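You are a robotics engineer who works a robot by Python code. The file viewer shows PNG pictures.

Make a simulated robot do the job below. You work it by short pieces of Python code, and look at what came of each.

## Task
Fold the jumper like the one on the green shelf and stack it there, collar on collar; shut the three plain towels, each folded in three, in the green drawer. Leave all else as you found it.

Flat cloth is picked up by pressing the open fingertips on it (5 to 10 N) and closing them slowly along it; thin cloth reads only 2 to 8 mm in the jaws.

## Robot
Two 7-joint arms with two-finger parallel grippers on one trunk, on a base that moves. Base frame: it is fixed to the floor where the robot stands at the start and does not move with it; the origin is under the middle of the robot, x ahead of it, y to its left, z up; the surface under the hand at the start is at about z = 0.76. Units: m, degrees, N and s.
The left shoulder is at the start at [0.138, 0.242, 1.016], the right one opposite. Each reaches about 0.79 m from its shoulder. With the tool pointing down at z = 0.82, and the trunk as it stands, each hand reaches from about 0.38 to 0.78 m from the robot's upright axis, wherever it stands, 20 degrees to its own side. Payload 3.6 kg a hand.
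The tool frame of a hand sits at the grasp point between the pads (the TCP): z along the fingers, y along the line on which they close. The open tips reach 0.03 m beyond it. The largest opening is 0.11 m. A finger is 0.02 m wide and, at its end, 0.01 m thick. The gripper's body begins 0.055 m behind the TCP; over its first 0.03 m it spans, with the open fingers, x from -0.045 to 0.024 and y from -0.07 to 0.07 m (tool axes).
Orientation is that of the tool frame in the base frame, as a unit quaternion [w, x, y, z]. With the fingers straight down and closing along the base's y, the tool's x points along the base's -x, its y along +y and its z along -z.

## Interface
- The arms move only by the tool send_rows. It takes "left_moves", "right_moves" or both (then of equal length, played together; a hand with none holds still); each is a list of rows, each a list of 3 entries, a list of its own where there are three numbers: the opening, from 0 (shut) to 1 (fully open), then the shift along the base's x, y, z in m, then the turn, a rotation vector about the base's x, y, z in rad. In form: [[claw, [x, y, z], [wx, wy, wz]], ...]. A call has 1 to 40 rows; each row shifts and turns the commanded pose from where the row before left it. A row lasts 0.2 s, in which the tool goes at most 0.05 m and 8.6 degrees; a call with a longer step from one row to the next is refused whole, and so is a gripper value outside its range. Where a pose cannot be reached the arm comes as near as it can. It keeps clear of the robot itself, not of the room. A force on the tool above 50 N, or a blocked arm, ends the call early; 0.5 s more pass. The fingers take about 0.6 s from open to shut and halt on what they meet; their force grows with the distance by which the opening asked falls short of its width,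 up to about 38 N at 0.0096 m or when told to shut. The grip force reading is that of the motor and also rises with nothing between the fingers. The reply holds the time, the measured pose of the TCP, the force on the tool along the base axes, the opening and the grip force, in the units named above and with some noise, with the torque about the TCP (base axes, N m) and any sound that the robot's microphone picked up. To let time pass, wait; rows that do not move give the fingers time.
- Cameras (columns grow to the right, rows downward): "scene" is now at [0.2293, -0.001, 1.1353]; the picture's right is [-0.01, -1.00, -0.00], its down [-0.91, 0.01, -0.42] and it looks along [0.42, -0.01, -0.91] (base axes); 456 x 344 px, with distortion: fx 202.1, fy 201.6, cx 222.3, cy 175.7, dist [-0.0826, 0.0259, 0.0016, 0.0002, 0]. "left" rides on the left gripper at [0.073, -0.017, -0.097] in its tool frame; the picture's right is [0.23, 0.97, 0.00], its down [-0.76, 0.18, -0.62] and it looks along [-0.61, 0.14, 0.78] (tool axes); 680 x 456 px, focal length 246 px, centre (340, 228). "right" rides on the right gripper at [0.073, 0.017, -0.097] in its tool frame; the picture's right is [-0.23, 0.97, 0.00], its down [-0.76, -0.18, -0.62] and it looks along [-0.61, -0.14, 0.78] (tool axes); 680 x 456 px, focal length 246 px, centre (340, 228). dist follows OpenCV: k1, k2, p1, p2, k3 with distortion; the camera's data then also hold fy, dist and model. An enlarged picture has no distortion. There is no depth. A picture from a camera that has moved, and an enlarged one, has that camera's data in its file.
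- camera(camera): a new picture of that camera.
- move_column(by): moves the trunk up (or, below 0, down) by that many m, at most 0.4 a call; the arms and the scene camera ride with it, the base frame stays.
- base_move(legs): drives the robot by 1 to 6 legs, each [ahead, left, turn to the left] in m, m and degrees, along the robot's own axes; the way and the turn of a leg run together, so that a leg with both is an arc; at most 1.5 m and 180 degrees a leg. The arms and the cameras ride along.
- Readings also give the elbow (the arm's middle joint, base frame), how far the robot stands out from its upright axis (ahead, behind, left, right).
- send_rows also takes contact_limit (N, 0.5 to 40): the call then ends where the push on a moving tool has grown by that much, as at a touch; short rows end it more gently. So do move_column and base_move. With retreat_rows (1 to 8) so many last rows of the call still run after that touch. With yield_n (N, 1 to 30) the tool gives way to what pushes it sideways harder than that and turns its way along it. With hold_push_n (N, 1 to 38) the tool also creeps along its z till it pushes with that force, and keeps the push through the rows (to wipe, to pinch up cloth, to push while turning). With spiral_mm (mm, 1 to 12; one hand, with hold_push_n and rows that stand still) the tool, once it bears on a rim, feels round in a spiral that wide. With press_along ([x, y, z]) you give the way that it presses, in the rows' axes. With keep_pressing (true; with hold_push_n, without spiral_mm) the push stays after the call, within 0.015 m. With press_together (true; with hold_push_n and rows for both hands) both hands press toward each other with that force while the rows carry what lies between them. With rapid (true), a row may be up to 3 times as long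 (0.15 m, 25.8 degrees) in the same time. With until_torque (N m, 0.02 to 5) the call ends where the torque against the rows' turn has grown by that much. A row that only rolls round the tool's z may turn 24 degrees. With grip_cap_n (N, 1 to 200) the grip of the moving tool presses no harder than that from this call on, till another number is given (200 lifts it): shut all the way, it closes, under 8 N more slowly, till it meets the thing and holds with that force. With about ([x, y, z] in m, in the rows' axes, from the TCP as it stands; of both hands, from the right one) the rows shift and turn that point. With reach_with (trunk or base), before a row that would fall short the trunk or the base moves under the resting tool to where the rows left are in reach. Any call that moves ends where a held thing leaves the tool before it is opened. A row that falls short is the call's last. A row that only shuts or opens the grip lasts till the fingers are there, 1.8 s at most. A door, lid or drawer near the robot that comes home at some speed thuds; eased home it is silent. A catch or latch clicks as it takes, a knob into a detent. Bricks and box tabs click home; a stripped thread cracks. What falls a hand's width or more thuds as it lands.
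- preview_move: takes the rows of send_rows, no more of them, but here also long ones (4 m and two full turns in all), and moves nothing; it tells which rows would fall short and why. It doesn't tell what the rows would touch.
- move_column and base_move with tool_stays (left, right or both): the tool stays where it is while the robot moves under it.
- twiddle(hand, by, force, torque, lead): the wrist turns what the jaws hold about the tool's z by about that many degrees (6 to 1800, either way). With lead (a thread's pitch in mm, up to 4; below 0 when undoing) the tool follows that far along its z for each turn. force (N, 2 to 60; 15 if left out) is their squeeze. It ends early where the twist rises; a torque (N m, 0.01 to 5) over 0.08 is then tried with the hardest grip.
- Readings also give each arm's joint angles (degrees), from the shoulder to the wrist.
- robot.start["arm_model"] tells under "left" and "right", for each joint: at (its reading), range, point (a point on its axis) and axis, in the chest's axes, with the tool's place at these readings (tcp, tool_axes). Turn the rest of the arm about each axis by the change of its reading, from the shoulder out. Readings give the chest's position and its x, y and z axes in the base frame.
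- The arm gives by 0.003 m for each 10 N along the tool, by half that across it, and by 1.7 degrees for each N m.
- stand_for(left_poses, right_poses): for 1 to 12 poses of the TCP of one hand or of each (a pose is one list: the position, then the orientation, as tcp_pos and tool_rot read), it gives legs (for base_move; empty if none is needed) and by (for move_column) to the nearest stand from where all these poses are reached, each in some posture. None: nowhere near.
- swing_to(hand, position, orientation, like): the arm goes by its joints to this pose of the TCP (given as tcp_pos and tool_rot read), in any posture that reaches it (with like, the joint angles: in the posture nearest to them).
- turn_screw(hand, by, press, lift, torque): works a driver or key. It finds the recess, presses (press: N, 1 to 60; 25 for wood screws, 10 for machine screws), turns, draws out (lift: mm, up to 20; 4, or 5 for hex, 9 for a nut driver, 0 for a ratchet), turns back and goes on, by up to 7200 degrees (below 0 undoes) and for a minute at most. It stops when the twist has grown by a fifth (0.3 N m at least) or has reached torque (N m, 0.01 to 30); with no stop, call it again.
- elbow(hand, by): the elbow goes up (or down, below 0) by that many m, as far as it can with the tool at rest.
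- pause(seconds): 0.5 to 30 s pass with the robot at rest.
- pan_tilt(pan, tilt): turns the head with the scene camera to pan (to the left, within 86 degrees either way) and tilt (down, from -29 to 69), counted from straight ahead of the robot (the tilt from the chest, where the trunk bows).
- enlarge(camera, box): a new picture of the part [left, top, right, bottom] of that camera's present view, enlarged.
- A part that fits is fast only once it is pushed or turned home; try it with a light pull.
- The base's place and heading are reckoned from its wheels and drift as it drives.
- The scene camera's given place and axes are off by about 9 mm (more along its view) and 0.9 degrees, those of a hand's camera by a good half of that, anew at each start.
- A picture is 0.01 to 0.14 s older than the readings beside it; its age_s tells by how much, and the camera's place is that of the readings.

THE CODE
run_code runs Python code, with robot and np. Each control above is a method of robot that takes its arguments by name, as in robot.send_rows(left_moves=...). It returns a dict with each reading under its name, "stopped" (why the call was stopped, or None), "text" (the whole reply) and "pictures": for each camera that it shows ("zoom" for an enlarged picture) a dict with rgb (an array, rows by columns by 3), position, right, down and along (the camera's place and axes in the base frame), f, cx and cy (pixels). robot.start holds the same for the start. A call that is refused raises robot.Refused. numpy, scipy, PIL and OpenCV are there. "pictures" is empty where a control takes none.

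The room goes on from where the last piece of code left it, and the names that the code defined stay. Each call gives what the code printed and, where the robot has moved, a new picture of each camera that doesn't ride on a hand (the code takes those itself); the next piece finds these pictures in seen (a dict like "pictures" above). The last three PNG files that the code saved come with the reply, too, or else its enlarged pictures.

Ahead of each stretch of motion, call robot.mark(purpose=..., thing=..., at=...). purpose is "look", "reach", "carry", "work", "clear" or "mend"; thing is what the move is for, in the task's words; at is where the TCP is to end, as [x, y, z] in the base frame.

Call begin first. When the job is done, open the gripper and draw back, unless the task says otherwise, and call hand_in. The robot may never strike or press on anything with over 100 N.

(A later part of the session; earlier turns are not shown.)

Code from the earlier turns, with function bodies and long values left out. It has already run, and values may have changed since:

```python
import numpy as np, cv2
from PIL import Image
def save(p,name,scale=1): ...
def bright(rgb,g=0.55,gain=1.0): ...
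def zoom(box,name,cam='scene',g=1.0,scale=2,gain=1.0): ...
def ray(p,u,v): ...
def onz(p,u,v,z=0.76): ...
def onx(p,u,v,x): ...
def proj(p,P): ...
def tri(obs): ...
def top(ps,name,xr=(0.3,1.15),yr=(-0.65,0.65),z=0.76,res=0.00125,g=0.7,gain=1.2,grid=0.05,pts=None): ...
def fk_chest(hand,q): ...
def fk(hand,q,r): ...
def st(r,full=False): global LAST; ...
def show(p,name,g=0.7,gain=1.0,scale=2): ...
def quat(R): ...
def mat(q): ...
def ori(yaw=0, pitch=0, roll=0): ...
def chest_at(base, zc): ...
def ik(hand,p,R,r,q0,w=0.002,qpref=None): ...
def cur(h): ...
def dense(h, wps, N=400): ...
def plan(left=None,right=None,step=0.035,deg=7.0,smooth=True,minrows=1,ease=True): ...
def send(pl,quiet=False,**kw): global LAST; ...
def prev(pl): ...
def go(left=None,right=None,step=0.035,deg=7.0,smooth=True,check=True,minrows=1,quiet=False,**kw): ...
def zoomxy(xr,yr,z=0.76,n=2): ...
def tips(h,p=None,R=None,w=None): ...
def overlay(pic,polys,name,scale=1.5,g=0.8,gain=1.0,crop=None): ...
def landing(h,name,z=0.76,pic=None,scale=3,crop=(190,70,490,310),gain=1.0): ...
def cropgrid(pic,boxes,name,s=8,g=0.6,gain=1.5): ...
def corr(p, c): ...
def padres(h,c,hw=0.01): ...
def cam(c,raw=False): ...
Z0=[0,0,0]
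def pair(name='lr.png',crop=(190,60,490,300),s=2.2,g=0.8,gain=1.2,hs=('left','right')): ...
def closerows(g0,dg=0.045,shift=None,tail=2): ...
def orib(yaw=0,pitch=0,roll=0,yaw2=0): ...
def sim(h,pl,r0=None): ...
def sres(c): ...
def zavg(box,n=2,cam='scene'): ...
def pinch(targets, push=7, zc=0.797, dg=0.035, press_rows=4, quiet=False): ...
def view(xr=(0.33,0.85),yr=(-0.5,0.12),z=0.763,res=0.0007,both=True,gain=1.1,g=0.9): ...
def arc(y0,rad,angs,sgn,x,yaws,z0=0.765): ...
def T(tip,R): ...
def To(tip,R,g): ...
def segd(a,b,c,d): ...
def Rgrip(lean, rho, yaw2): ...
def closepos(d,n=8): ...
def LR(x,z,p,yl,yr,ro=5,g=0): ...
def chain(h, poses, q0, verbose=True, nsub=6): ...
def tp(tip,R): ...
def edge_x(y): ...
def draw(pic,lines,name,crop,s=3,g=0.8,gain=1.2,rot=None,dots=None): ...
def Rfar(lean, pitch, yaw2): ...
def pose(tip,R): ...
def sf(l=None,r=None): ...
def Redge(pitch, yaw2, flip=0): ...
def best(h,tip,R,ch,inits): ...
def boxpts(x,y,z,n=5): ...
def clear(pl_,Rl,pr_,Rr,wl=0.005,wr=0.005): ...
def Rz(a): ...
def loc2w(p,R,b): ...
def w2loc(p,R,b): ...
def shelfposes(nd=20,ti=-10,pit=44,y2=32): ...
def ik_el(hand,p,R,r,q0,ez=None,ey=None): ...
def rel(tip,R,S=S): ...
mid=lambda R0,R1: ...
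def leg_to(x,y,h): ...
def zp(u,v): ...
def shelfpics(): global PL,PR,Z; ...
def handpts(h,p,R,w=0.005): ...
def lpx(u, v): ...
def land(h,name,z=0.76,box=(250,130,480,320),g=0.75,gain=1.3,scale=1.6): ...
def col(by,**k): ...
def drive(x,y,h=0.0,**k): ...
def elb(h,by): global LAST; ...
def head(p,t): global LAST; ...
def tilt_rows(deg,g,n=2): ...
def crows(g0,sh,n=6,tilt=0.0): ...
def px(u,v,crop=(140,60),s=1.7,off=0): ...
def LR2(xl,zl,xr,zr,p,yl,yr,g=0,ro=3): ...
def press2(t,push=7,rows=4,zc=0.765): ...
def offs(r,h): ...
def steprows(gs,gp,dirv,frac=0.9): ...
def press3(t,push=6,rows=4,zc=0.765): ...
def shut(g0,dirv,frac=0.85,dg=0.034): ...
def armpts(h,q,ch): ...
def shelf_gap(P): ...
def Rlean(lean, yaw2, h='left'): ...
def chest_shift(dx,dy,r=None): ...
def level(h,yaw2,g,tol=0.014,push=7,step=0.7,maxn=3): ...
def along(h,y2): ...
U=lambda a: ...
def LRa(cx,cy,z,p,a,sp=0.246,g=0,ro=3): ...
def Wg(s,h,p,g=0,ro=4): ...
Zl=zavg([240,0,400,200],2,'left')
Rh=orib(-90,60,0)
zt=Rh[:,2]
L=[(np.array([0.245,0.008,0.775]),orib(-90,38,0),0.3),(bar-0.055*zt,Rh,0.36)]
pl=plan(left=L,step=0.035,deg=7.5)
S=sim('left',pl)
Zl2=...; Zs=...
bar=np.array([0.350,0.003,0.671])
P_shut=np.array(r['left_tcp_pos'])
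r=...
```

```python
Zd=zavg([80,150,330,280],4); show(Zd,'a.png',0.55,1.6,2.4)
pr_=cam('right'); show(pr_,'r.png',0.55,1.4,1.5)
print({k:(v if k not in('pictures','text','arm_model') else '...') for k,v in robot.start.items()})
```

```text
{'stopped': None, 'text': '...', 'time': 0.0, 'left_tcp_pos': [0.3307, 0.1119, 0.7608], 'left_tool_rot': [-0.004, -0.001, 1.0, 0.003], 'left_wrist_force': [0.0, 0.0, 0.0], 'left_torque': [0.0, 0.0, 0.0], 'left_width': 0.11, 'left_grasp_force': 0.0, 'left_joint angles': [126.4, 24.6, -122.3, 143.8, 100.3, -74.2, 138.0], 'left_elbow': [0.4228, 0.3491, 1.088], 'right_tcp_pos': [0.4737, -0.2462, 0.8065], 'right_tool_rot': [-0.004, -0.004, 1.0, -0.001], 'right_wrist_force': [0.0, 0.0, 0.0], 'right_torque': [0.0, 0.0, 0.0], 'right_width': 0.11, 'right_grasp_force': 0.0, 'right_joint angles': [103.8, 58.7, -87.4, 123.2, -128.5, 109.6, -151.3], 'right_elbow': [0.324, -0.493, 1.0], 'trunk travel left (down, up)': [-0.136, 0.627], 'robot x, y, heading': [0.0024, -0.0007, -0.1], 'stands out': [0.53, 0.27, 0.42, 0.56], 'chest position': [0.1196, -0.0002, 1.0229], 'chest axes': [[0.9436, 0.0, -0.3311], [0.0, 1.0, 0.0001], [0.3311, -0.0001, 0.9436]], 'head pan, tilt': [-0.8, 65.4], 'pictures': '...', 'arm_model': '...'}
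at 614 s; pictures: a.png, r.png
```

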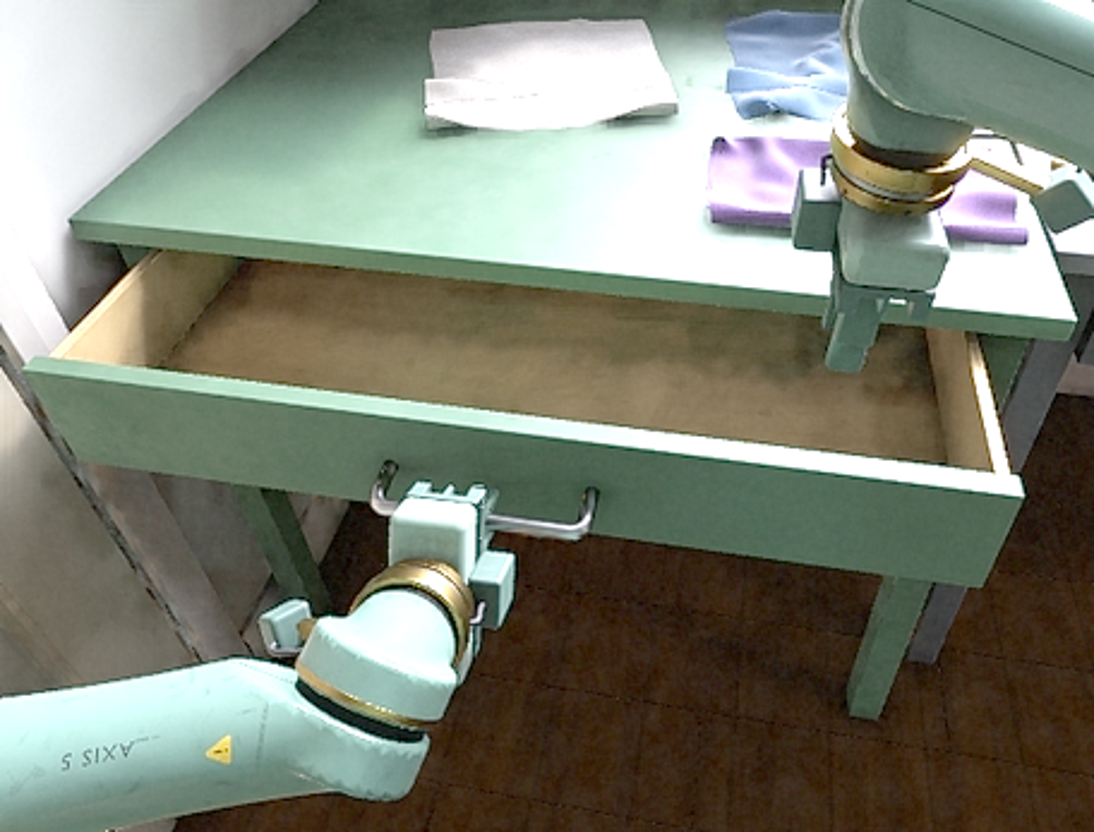

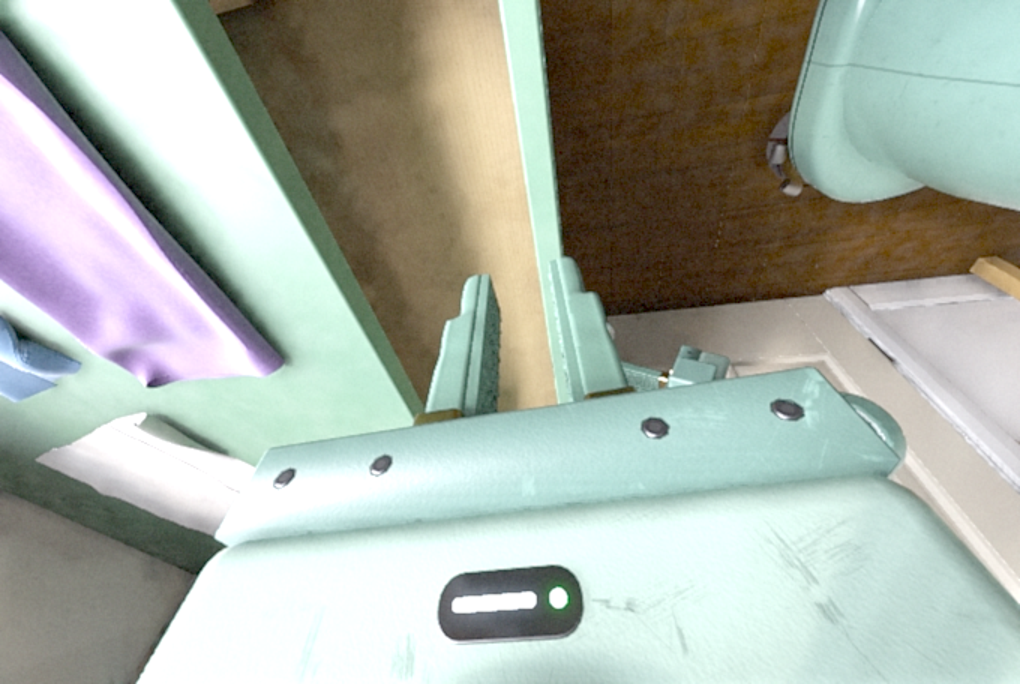

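```python
def ony(p,u,v,y):
    o,d=ray(p,u,v); return o+d*(y-o[1])/d[1]
s=2.4
print('front top',onz(Zd,25/s,371/s,0.729),onz(Zd,36/s,357/s,0.729),onz(Zd,1023/s,496/s,0.729),onz(Zd,1017/s,477/s,0.729))
for zt_ in (0.70,0.71,0.72,0.729):
    yL=np.mean([onz(Zd,u/s,v/s,zt_)[1] for u,v in [(62,357),(160,252)]]); yR=np.mean([onz(Zd,u/s,v/s,zt_)[1] for u,v in [(995,470),(968,335)]])
    print(zt_,round(yL,3),round(yR,3),[ony(Zd,u/s,v/s,yL) for u,v in [(165,365),(240,262)]],[ony(Zd,u/s,v/s,yR) for u,v in [(945,460),(928,335)]])
print('leg',onz(pr_,975/1.5,270/1.5,0.0),'door bottom',onz(pr_,825/1.5,295/1.5,0),onz(pr_,615/1.5,315/1.5,0))
print('base front',onz(pr_,790/1.5,140/1.5,0.15),onz(pr_,790/1.5,140/1.5,0.25))
print(LAST['trunk travel left (down, up)'])
```

```text
front top [0.223 0.379 0.729] [0.238 0.381 0.729] [ 0.214 -0.37   0.729] [ 0.229 -0.37   0.729]
0.7 0.392 -0.37 [array([0.357, 0.392, 0.596]), array([0.513, 0.392, 0.605])] [array([ 0.353, -0.37 ,  0.59 ]), array([ 0.497, -0.37 ,  0.608])]
0.71 0.381 -0.366 [array([0.347, 0.381, 0.608]), array([0.499, 0.381, 0.617])] [array([ 0.343, -0.366,  0.602]), array([ 0.484, -0.366,  0.62 ])]
0.72 0.37 -0.362 [array([0.337, 0.37 , 0.62 ]), array([0.486, 0.37 , 0.629])] [array([ 0.333, -0.362,  0.614]), array([ 0.471, -0.362,  0.632])]
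0.729 0.36 -0.358 [array([0.328, 0.36 , 0.631]), array([0.474, 0.36 , 0.64 ])] [array([ 0.324, -0.358,  0.625]), array([ 0.46 , -0.358,  0.642])]
leg [-0.878  0.418  0.   ] door bottom [-0.525  0.448 -0.   ] [ 0.076  0.435 -0.   ]
base front [-0.229 -0.055  0.15 ] [-0.175 -0.087  0.25 ]
[-0.164, 0.599]
at 614 s; pictures: none, as the robot has not moved
```

```python
r=send({'left_moves':[[0.0,[-s,0,0],Z0] for s in (0.018,0.019,0.019,0.019,0.018)]},yield_n=6,contact_limit=12)
print('d',P_shut[0]-r['left_tcp_pos'][0])
Zd=zavg([70,150,340,300],3); show(Zd,'a.png',0.55,1.6,2.4)
```

```text
stop: None t 618.4 base [-0.4077, -0.1715, 0.2] out [0.69, 0.3, 0.51, 0.36] chest [-0.2977, -0.1694, 1.0509]
  left [0.0801, 0.007, 0.6758] [0.352, 0.615, 0.607, 0.36] F [5.9, 5.9, 0.2] w 0.0118 g 37.9 q [40.8, 45.4, -76.5, 121.9, -2.6, -87.3, 22.9] el [-0.1767, 0.274, 0.829]
  right [0.2287, -0.2368, 0.8644] [-0.035, 0.72, -0.693, 0.012] F [0.1, 0.4, 0.0] w 0.0224 g 0.0 q [103.8, 14.9, -82.4, 70.9, 119.1, -111.6, -0.4] el [0.029, -0.4638, 1.031]
  extra {"left joints allow a turn about the tool's z of": [250.0, -230.0]}
d 0.2598
at 618 s; pictures: scene, a.png
```

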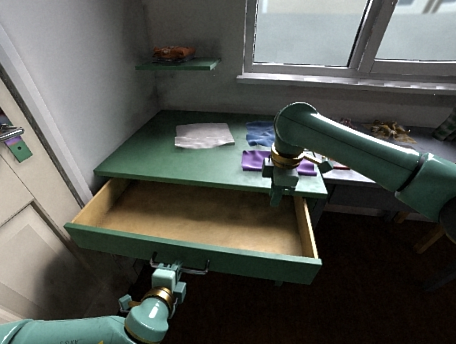

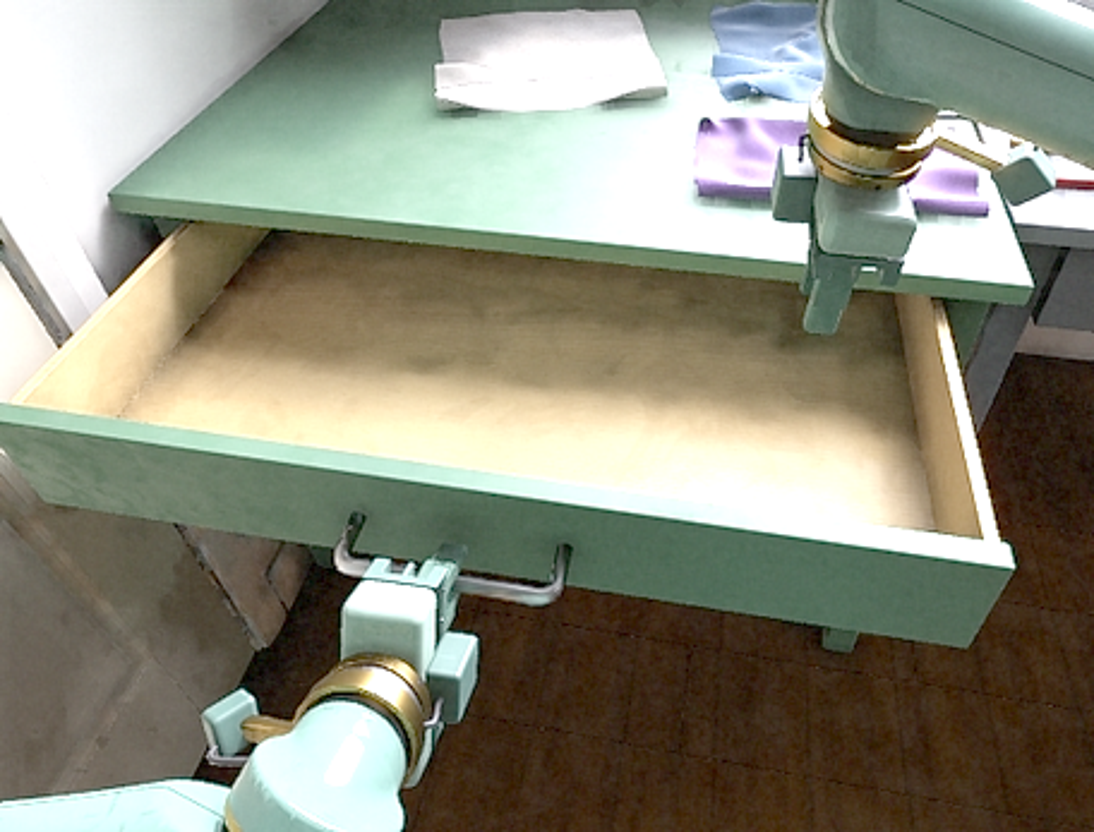

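```python
robot.mark(purpose='clear',thing='green drawer, handle',at=[0.09,-0.03,0.86])
r=send({'left_moves':[[0.3,Z0,Z0]]*2},quiet=True)
p,R,_=cur('left')
L=[(p-0.036*zt,Rh,0.3),(np.array([0.035,0.0,0.755]),orib(-90,42,0),0.28),(np.array([0.055,-0.02,0.825]),orib(-90,18,0),0.25),(np.array([0.11,-0.04,0.86]),orib(-90,0,0),0.25)]
pl=plan(left=L,step=0.035,deg=7.5)
S=sim('left',pl); print([np.round(pts[3],2) for q,e,pts in S][::2], S[-1][0].round())
if prev(pl):
    r=send(pl)
    pl_=cam('left'); show(pl_,'l.png',0.6,1.3,1.5)
```

```text
[array([-0.19,  0.28,  0.83]), array([-0.18,  0.28,  0.83]), array([-0.15,  0.26,  0.84]), array([-0.08,  0.25,  0.88]), array([-0.04,  0.23,  0.93]), array([-0.01,  0.21,  0.96])] [  87.   30.  -64.  107.  132. -141.   35.]
11 rows: every row is in reach
stop: None t 622.2 base [-0.4078, -0.1715, 0.2] out [0.69, 0.3, 0.45, 0.36] chest [-0.298, -0.1696, 1.0506]
  left [0.1075, -0.0422, 0.861] [0.002, 0.706, 0.708, -0.007] F [0.3, 0.1, -0.3] w 0.0266 g 0.0 q [87.3, 30.7, -63.8, 107.2, 132.0, -139.8, 34.6] el [-0.011, 0.209, 0.9621]
  right [0.2284, -0.2371, 0.8649] [-0.035, 0.72, -0.693, 0.012] F [0.2, 0.4, 0.5] w 0.0224 g 0.0 q [103.8, 14.9, -82.4, 71.0, 119.1, -111.7, -0.3] el [0.029, -0.4638, 1.031]
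  extra {"left joints allow a turn about the tool's z of": [220.0, -190.0]}
at 622 s; pictures: scene, l.png
```

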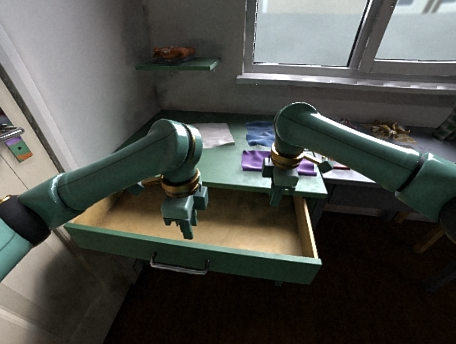

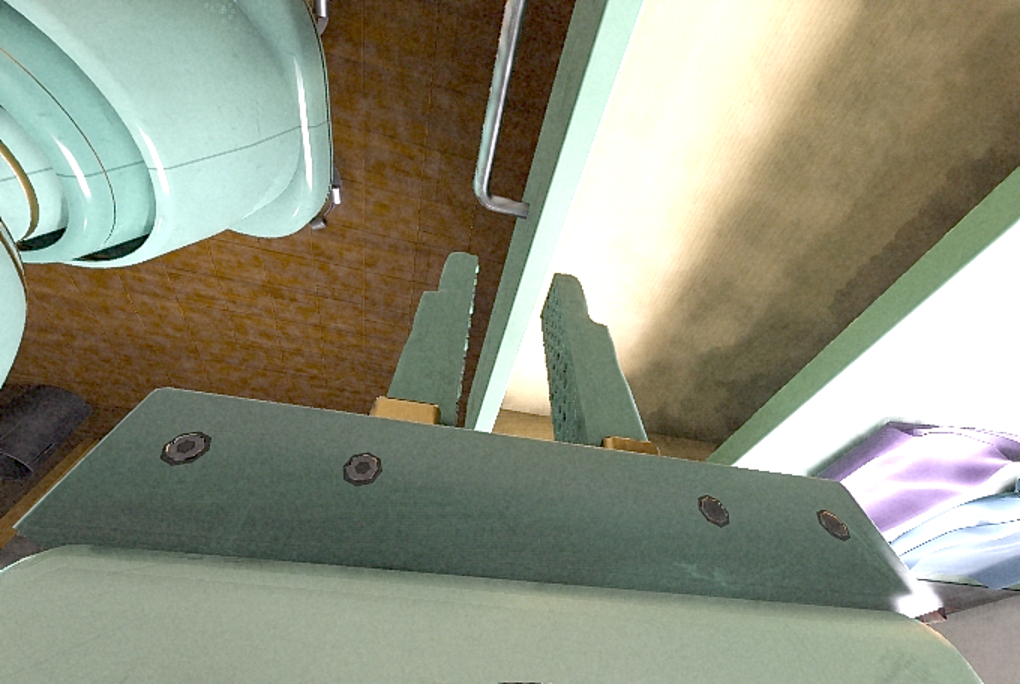

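```python
for u,v in [(328,123),(290,130),(250,140),(165,168),(148,171),(110,175),(85,177),(55,180),(36,182),(15,183),(0,184),(25,300),(20,260)]:
    P=ony(pl_,u/1.5,v/1.5,-0.1715); print((u,v),np.round(P-[-0.4078,-0.1715,0],3))
print('front top inner/outer',onz(pl_,625/1.5,60/1.5,0.729),onz(pl_,590/1.5,60/1.5,0.729),onz(pl_,505/1.5,400/1.5,0.729))
print('table edge',onz(pl_,1010/1.5,215/1.5,0.76),onz(pl_,740/1.5,460/1.5,0.76))
print('floor/side line',[ony(pl_,u/1.5,v/1.5,-0.362) for u,v in [(505,408),(545,414),(700,440)]])
```

```text
(328, 123) [0.189 0.    0.159]
(290, 130) [0.165 0.    0.258]
(250, 140) [0.151 0.    0.351]
(165, 168) [0.143 0.    0.508]
(148, 171) [0.138 0.    0.525]
(110, 175) [0.122 0.    0.553]
(85, 177) [0.112 0.    0.569]
(55, 180) [0.101 0.    0.587]
(36, 182) [0.095 0.    0.598]
(15, 183) [0.087 0.    0.607]
(0, 184) [0.082 0.    0.614]
(25, 300) [0.222 0.    0.751]
(20, 260) [0.185 0.    0.712]
front top inner/outer [0.145 0.03  0.729] [0.129 0.026 0.729] [ 0.141 -0.218  0.729]
table edge [0.356 0.014 0.76 ] [ 0.356 -0.213  0.76 ]
floor/side line [array([ 0.171, -0.362,  0.614]), array([ 0.228, -0.362,  0.613]), array([ 0.468, -0.362,  0.616])]
at 622 s; pictures: none, as the robot has not moved
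```

```python
def line(a,b,n=30): return np.linspace(a,b,n)
def ov(pic,lines,name,scale=1.5,g=0.7,gain=1.1):
    im=cv2.resize(bright(pic['rgb'],g,gain),None,fx=scale,fy=scale,interpolation=cv2.INTER_CUBIC).copy()
    for P,c in lines:
        ok=((P-np.array(pic['position']))@np.array(pic['along']))>0.03
        uv=(proj(pic,P[ok])+0.5)*scale-0.5
        for q in uv:
            if np.all(np.abs(q)<5000): cv2.circle(im,(int(round(q[0])),int(round(q[1]))),1,c,-1)
    Image.fromarray(im).save(name)
Ls=[(line([0.377,-0.44,0.76],[0.377,0.42,0.76],120),(255,0,0)),(line([0.377,-0.44,0.735],[0.377,0.42,0.735],120),(255,0,255)),(line([0.128,-0.37,0.729],[0.128,0.38,0.729],120),(255,0,0)),(line([0.144,-0.37,0.729],[0.144,0.38,0.729],120),(0,0,255)),(line([0.144,-0.362,0.615],[0.5,-0.362,0.615],60),(0,0,255)),(line([0.144,0.368,0.615],[0.5,0.368,0.615],60),(0,0,255)),(line([0.144,-0.362,0.615],[0.144,0.368,0.615],60),(0,0,255))]
ov(cam('left'),Ls,'l.png'); ov(cam('right'),Ls,'r.png'); ov(zavg([70,150,340,300],2),Ls,'a.png',2.2,0.6,1.4)
print(pl_['position'],cam('right')['position'])
```

```text
[0.092 0.026 0.949] [ 0.212 -0.317  0.963]
at 622 s; pictures: l.png, r.png, a.png
```

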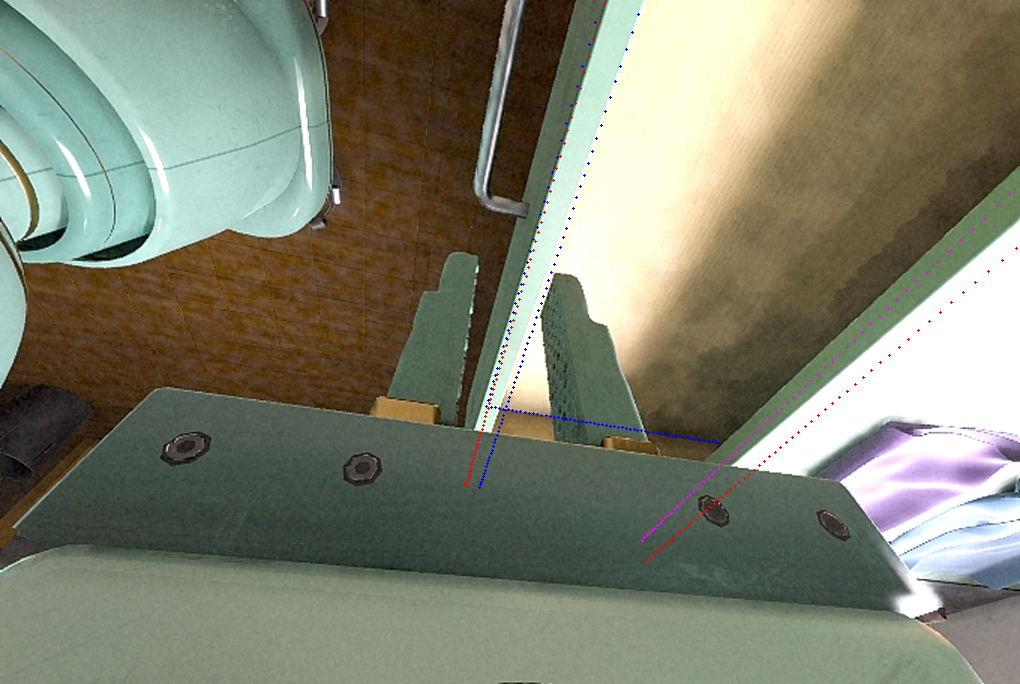

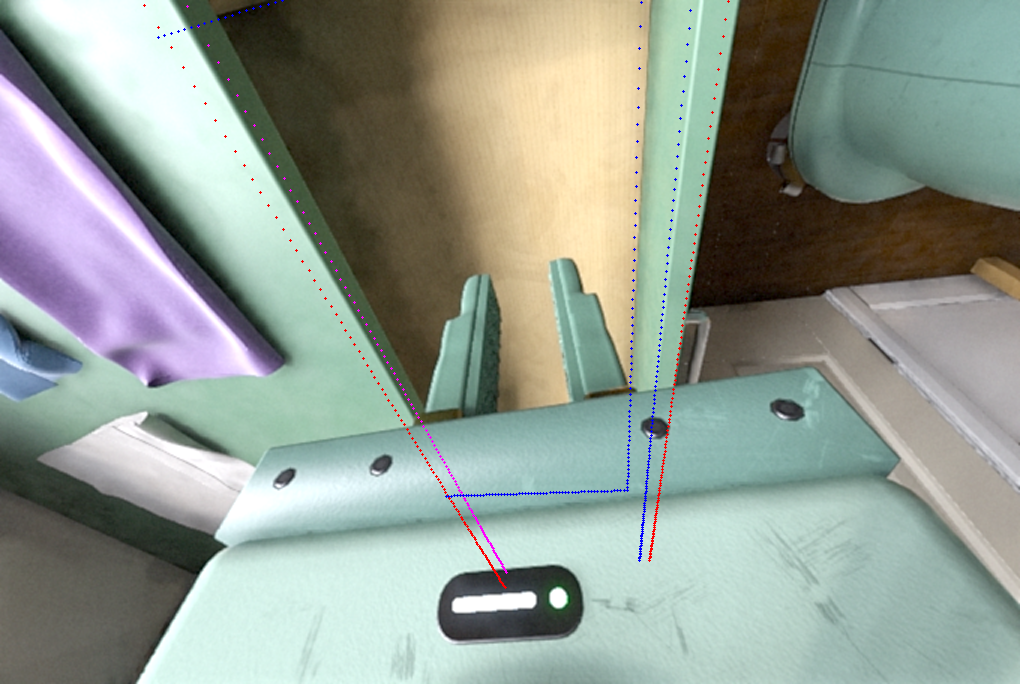

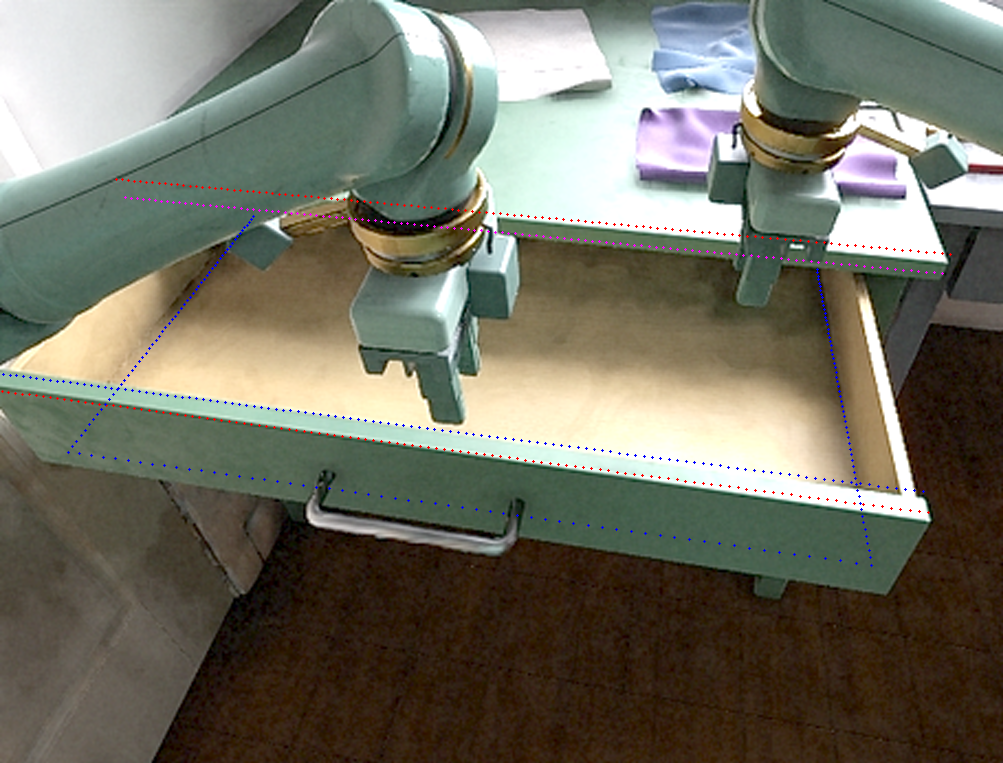

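```python
robot.mark(purpose='reach',thing='blue towel, ends of its first fold',at=[0.66,-0.18,0.79])
head(0,52)
bx,by,_=LAST['robot x, y, heading']
r=go(left=[To([bx+0.66,by+0.115,0.825],orib(-90,2.5,0),0.25)],right=[To([bx+0.665,by-0.115,0.825],orib(90,2.5,0),0.25)],step=0.04,quiet=True)
r=drive(-0.065,-0.295,0.5)
p=cam('scene'); show(p,'s.png',0.6,1.3,2.4)
```

```text
5 rows: every row is in reach
stop: None t 632.1 base [-0.0654, -0.2974, 0.5] out [0.72, 0.31, 0.36, 0.38] chest [0.0413, -0.2965, 1.0512]
  left [0.5895, -0.1777, 0.8545] [0.014, 0.704, 0.71, 0.015] F [0.3, -0.1, 0.0] w 0.0266 g 0.0 q [89.5, 12.0, -55.4, 65.0, 109.2, -136.0, 3.1] el [0.358, -0.011, 0.9668]
  right [0.5963, -0.4078, 0.8553] [-0.015, 0.711, -0.703, 0.017] F [-0.1, 0.5, 0.2] w 0.0286 g 0.0 q [102.9, 16.7, -81.8, 63.5, 118.6, -113.3, -6.8] el [0.3689, -0.598, 1.027]
at 632 s; pictures: scene, s.png
```

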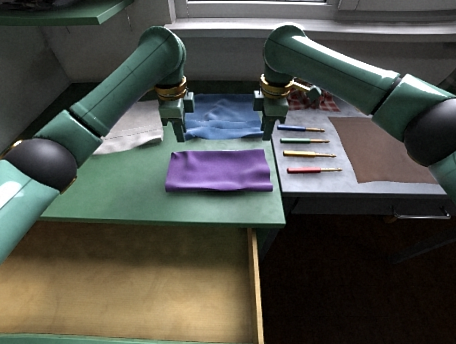

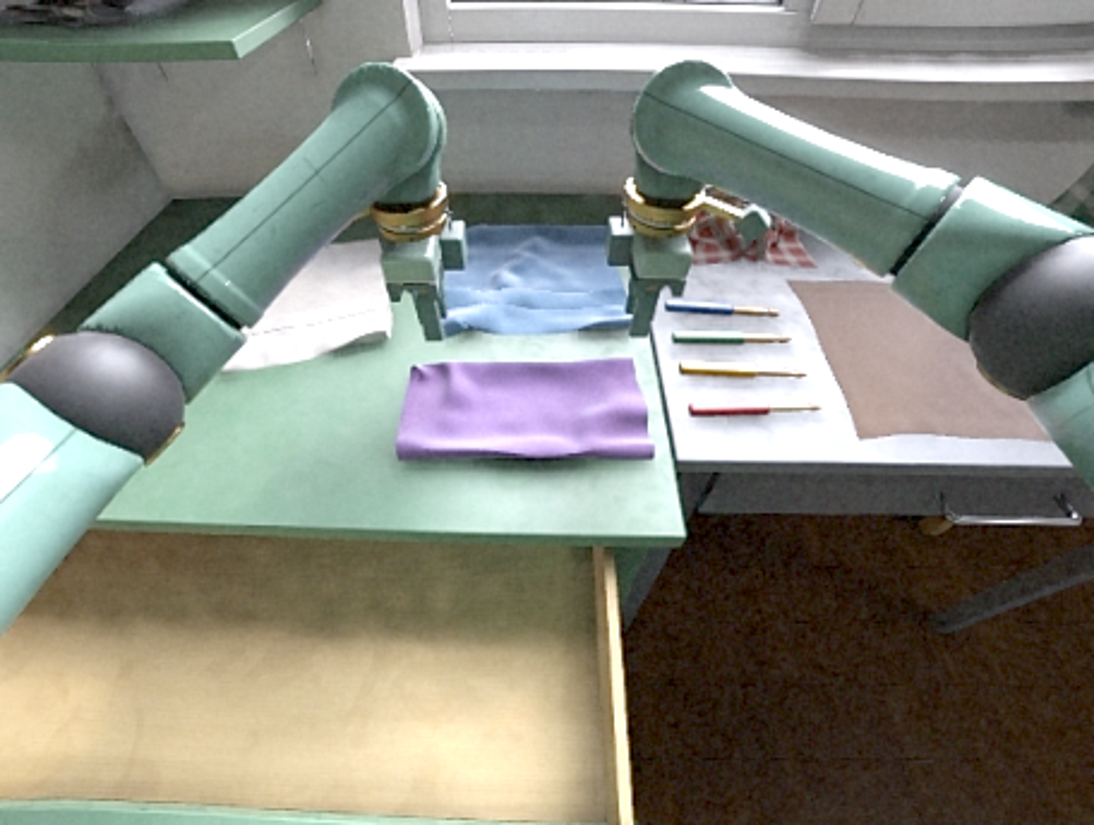

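```python
print('drawer front inner top',onz(p,100/2.4,801/2.4,0.729),onz(p,500/2.4,816/2.4,0.729),'table edge',onz(p,200/2.4,524/2.4,0.757),onz(p,680/2.4,537/2.4,0.757))
print('right wall top inner',onz(p,603/2.4,552/2.4,0.72),onz(p,620/2.4,820/2.4,0.72))
top([cam('left')],'l.png',xr=(0.58,0.78),yr=(-0.28,-0.10),res=0.00025,z=0.765,g=1.0,gain=1.0,grid=0.01)
top([cam('right')],'r.png',xr=(0.58,0.78),yr=(-0.48,-0.30),res=0.00025,z=0.765,g=0.9,gain=1.1,grid=0.01)
view((0.42,0.8),(-0.48,-0.1),0.765,0.0005,both=False,gain=1.2,g=0.8)
```

```text
drawer front inner top [0.144 0.047 0.729] [ 0.145 -0.269  0.729] table edge [0.37  0.049 0.757] [ 0.365 -0.434  0.757]
right wall top inner [ 0.365 -0.363  0.72 ] [ 0.143 -0.362  0.72 ]
at 632 s; pictures: l.png, r.png, t.png
```

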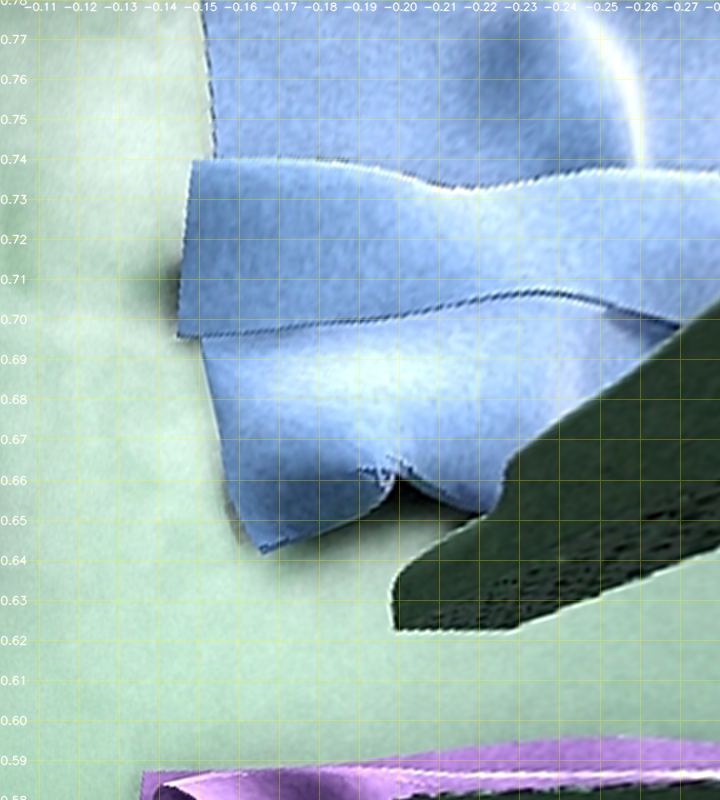

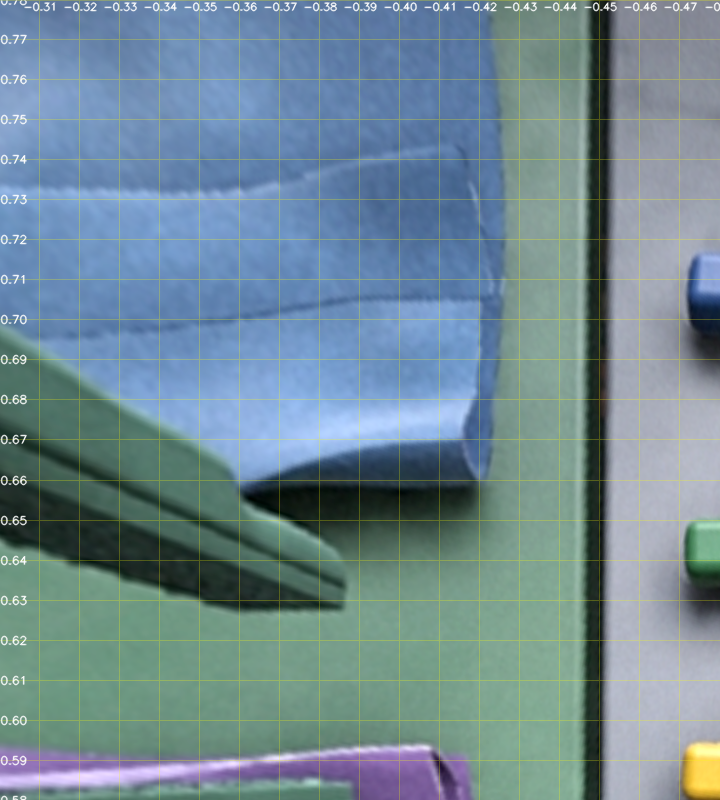

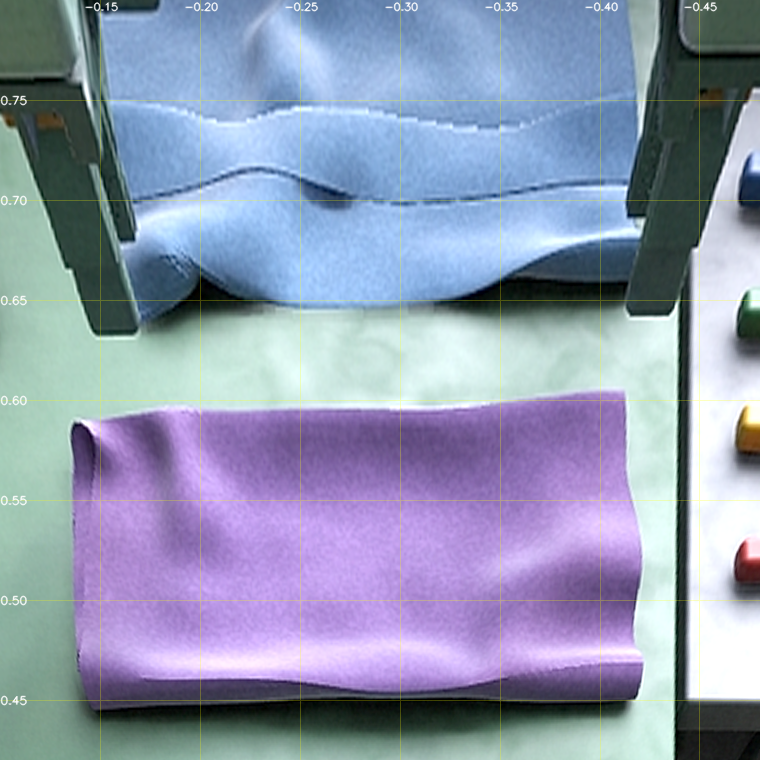

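```python
for dx in (0.0,0.015,0.025,0.035):
    pl=plan(left=[To([0.654+0.005-dx,-0.177,0.758],orib(-90,2.5,0),0.25)],right=[To([0.665+0.005-dx,-0.405,0.758],orib(90,2.5,0),0.25)])
    print(dx); prev(pl)
    print([sim(h,pl)[-1][0].round() for h in ('left','right')])
```

```text
0.0
4 rows: left hand would fall short: row 4 (row 4: the arm is stretched; short by 0.005 m and 0.0 degrees; the last pose is in reach with the trunk moved by -0.1 m; with reach_with the robot looks for a place from which the rows are in reach)
right hand would fall short: row 4 (row 4: the arm is stretched; short by 0.016 m and 0.0 degrees; the last pose is in reach with the trunk moved by -0.15 m; with reach_with the robot looks for a place from which the rows are in reach)
[array([  98.,   -7.,  -60.,   11.,   88., -101.,  -42.]), array([100.,  -7., -82.,  11., 108., -96., -43.])]
0.015
4 rows: every row is in reach
[array([  92.,   -0.,  -56.,   31.,   88., -111.,  -29.]), array([  99.,   -5.,  -81.,   16.,  108., -100.,  -38.])]
0.025
4 rows: every row is in reach
[array([  89.,    3.,  -55.,   40.,   90., -115.,  -23.]), array([  98.,    3.,  -81.,   32.,  108., -102.,  -29.])]
0.035
4 rows: every row is in reach
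[array([  87.,    5.,  -55.,   47.,   91., -118.,  -19.]), array([  97.,    7.,  -81.,   41.,  109., -103.,  -24.])]
at 632 s; pictures: scene
```

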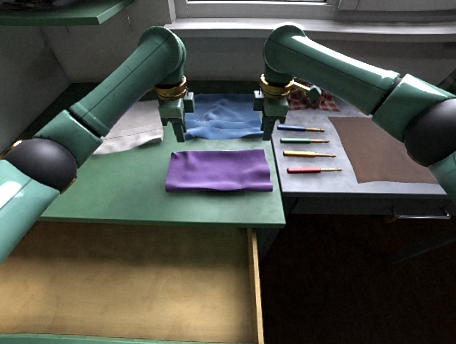

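```python
r=robot.base_move(legs=[[0.021,-0.002,1.0]]); st(r)
Rl=orib(-90,2.5,0); Rr=orib(90,2.5,0)
r=go(left=[To([0.645,-0.176,0.803],Rl,0.25),To([0.654,-0.177,0.79],Rl,0.25)],right=[To([0.656,-0.404,0.803],Rr,0.25),To([0.665,-0.405,0.79],Rr,0.25)],step=0.025)
land('left','l.png',box=(220,130,450,320),g=0.9,gain=1.0,scale=1.2); land('right','r.png',g=0.9,gain=1.1,scale=1.2)
p=cam('scene'); print('drawer front inner top',onz(p,100/2.4,801/2.4,0.729))
```

```text
stop: None t 633.4 base [-0.0439, -0.2999, 1.5] out [0.72, 0.32, 0.36, 0.38] chest [0.0629, -0.2971, 1.0508]
  left [0.6088, -0.1697, 0.8541] [0.013, 0.698, 0.716, 0.016] F [0.5, 0.2, -0.2] w 0.0266 g 0.2 q [89.5, 12.0, -55.4, 65.0, 109.1, -136.0, 3.1] el [0.3739, -0.0062, 0.9668]
  right [0.6193, -0.3993, 0.8552] [-0.015, 0.717, -0.697, 0.016] F [-0.1, 0.5, 0.0] w 0.0286 g 0.0 q [102.9, 16.7, -81.8, 63.5, 118.6, -113.3, -6.8] el [0.395, -0.593, 1.0269]
4 rows: every row is in reach
stop: None t 634.7 base [-0.044, -0.2999, 1.5] out [0.76, 0.32, 0.31, 0.32] chest [0.0625, -0.2971, 1.0508]
  left [0.6524, -0.1764, 0.8201] [0.015, 0.707, 0.707, 0.017] F [0.4, 0.3, -0.1] w 0.0266 g 0.0 q [91.6, 2.1, -52.9, 41.0, 91.8, -121.0, -20.0] el [0.3809, -0.0589, 0.978]
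  right [0.6628, -0.4054, 0.8198] [0.015, -0.707, 0.707, -0.015] F [-0.3, 0.4, 0.3] w 0.0286 g 0.1 q [100.1, 7.3, -79.6, 40.4, 111.2, -107.6, -21.9] el [0.398, -0.542, 1.0119]
  extra {"left joints allow a turn about the tool's z of": [150.0, -190.0], "right joints allow a turn about the tool's z of": [200.0, -150.0]}
drawer front inner top [0.159 0.048 0.729]
at 635 s; pictures: scene, l.png, r.png
```

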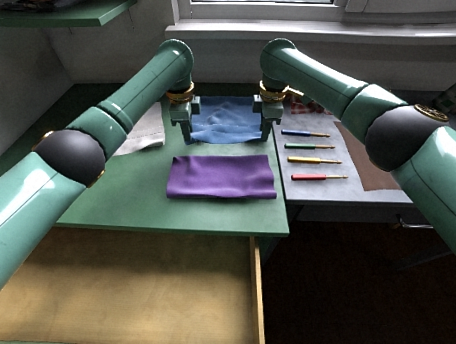

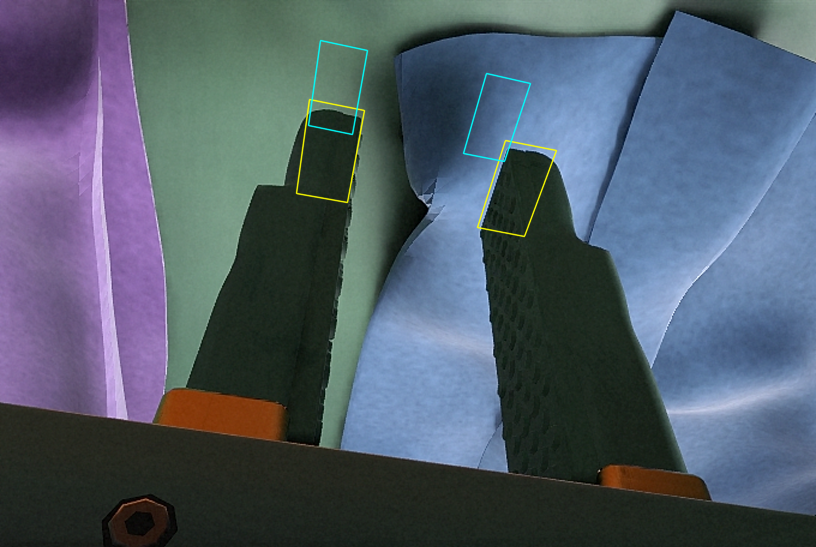

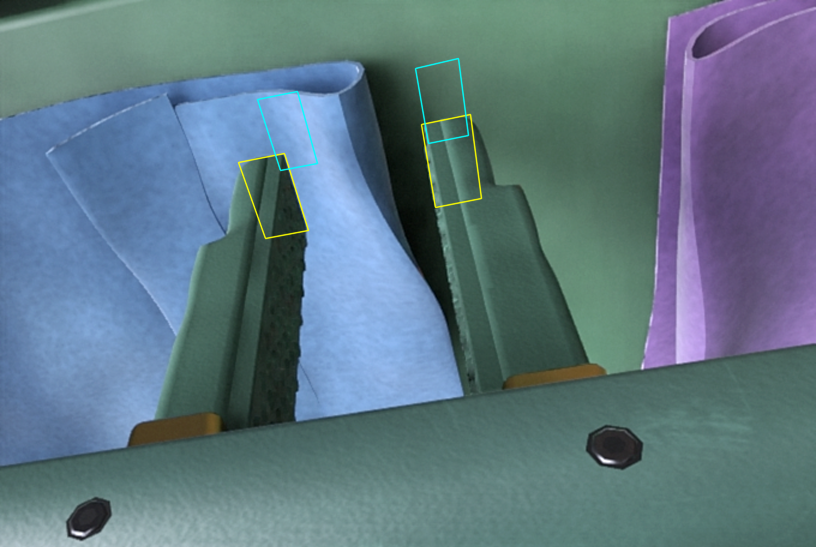

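```python
r=press3({'left':((0.655,-0.175),Rl,0.25),'right':((0.669,-0.404),Rr,0.25)},push=6)
pair('lr.png',crop=(230,130,450,290),s=2.8,g=0.9,gain=1.1); print(r['left_joint angles'],r['right_joint angles'],r['chest position'])
```

```text
left [0.6538, -0.1752, 0.7887] [-0.4, 1.2, 5.7] offset [0.011 0.006]
right [0.6682, -0.4038, 0.7889] [0.9, -0.3, 5.4] offset [ 0.008 -0.008]
[89.4, 1.4, -53.5, 37.8, 87.4, -114.2, -25.4] [97.5, 3.9, -79.5, 33.1, 107.0, -102.3, -28.0] [0.061, -0.2972, 1.0515]
at 637 s; pictures: scene, lr.png
```

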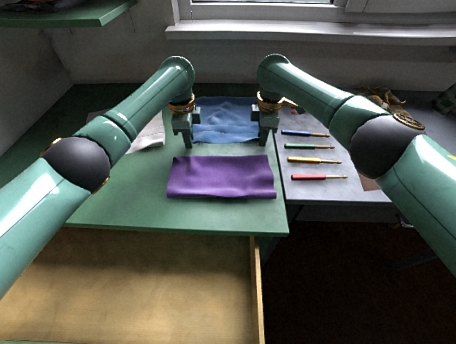

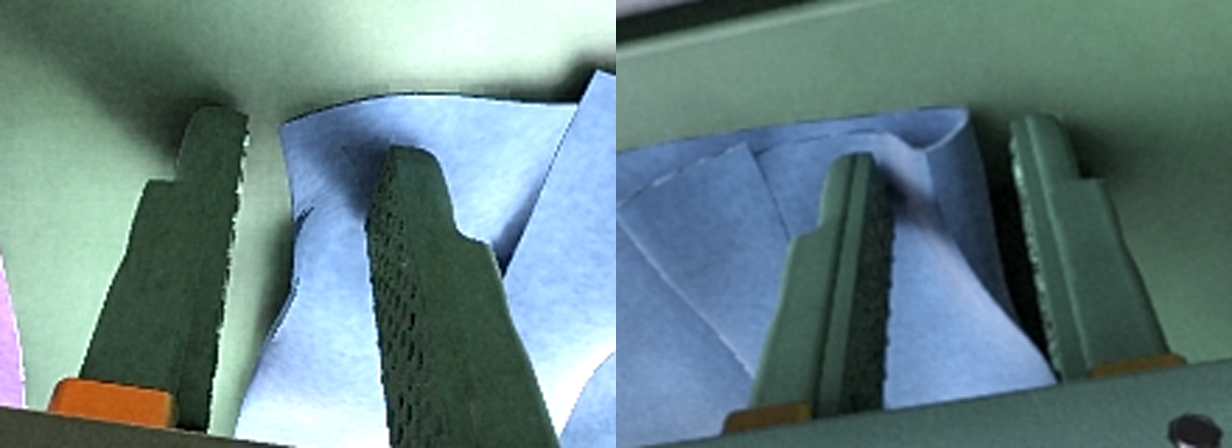

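```python
r=send({'left_moves':shut(0.25,[1,0],0.75),'right_moves':shut(0.25,[1,0],0.75)},hold_push_n=6)
pair('lr.png',crop=(230,130,450,290),s=2.8,g=0.9,gain=1.1)
```

```text
stop: None t 638.9 base [-0.044, -0.2999, 1.5] out [0.77, 0.32, 0.31, 0.3] chest [0.0607, -0.2969, 1.0514]
  left [0.6601, -0.1756, 0.7898] [0.019, 0.708, 0.706, 0.015] F [-1.0, -0.5, 6.8] w 0.0 g 29.7 q [91.3, -0.9, -53.5, 31.7, 86.0, -111.5, -29.4] el [0.3801, -0.0761, 0.9768]
  right [0.6765, -0.4032, 0.7931] [0.016, -0.706, 0.708, -0.02] F [0.1, 0.1, 10.7] w 0.0031 g 38.2 q [98.8, -1.2, -78.7, 22.2, 106.4, -101.5, -33.8] el [0.395, -0.496, 1.0059]
  extra {'left_mean force': [-1.07, 0.22, 6.57], 'right_mean force': [-1.17, 0.06, 8.97], "left joints allow a turn about the tool's z of": [140.0, -200.0], "right joints allow a turn about the tool's z of": [200.0, -140.0]}
at 639 s; pictures: scene, lr.png
```

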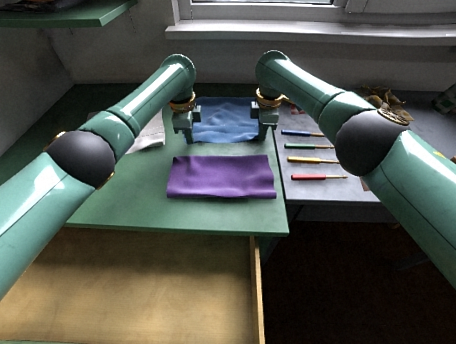

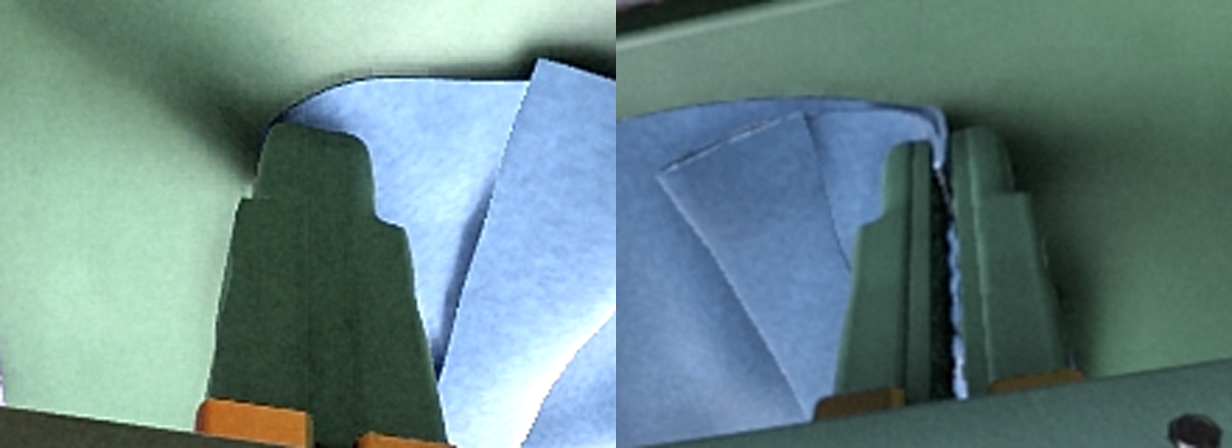

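```python
robot.mark(purpose='mend',thing='blue towel, left end of the fold (pinch missed)',at=[0.655,-0.195,0.79])
r=go(left=[To([0.659,-0.176,0.772],Rl,0.0),To([0.645,-0.186,0.79],Rl,0.28)],right=[T([0.675,-0.403,0.766],Rr),T([0.674,-0.403,0.769],Rr)],step=0.012,check=False)
Z=zoomxy((0.62,0.74),(-0.29,-0.13),n=6); show(Z,'a.png',0.7,1.3,2.0)
Zl=zavg([260,110,450,300],2,'left'); show(Zl,'l.png',0.9,1.1,1.5)
top([cam('left')],'t.png',xr=(0.62,0.74),yr=(-0.28,-0.14),res=0.00018,z=0.762,g=1.0,gain=1.1,grid=0.01)
```

```text
stop: None t 640.2 base [-0.044, -0.2999, 1.5] out [0.77, 0.32, 0.31, 0.3] chest [0.0621, -0.2972, 1.0509]
  left [0.6451, -0.1856, 0.8168] [0.013, 0.707, 0.707, 0.015] F [0.8, 0.3, -0.5] w 0.0305 g 0.0 q [90.1, 1.9, -52.1, 43.7, 92.0, -122.8, -17.2] el [0.3791, -0.0599, 0.971]
  right [0.6729, -0.4039, 0.7959] [-0.017, 0.709, -0.704, 0.013] F [1.1, 0.5, 4.5] w 0.0025 g 38.5 q [98.5, 1.8, -78.3, 28.4, 107.3, -103.2, -30.7] el [0.396, -0.5119, 1.0041]
  extra {"left joints allow a turn about the tool's z of": [150.0, -190.0], "right joints allow a turn about the tool's z of": [200.0, -140.0]}
at 640 s; pictures: scene, a.png, l.png, t.png
```

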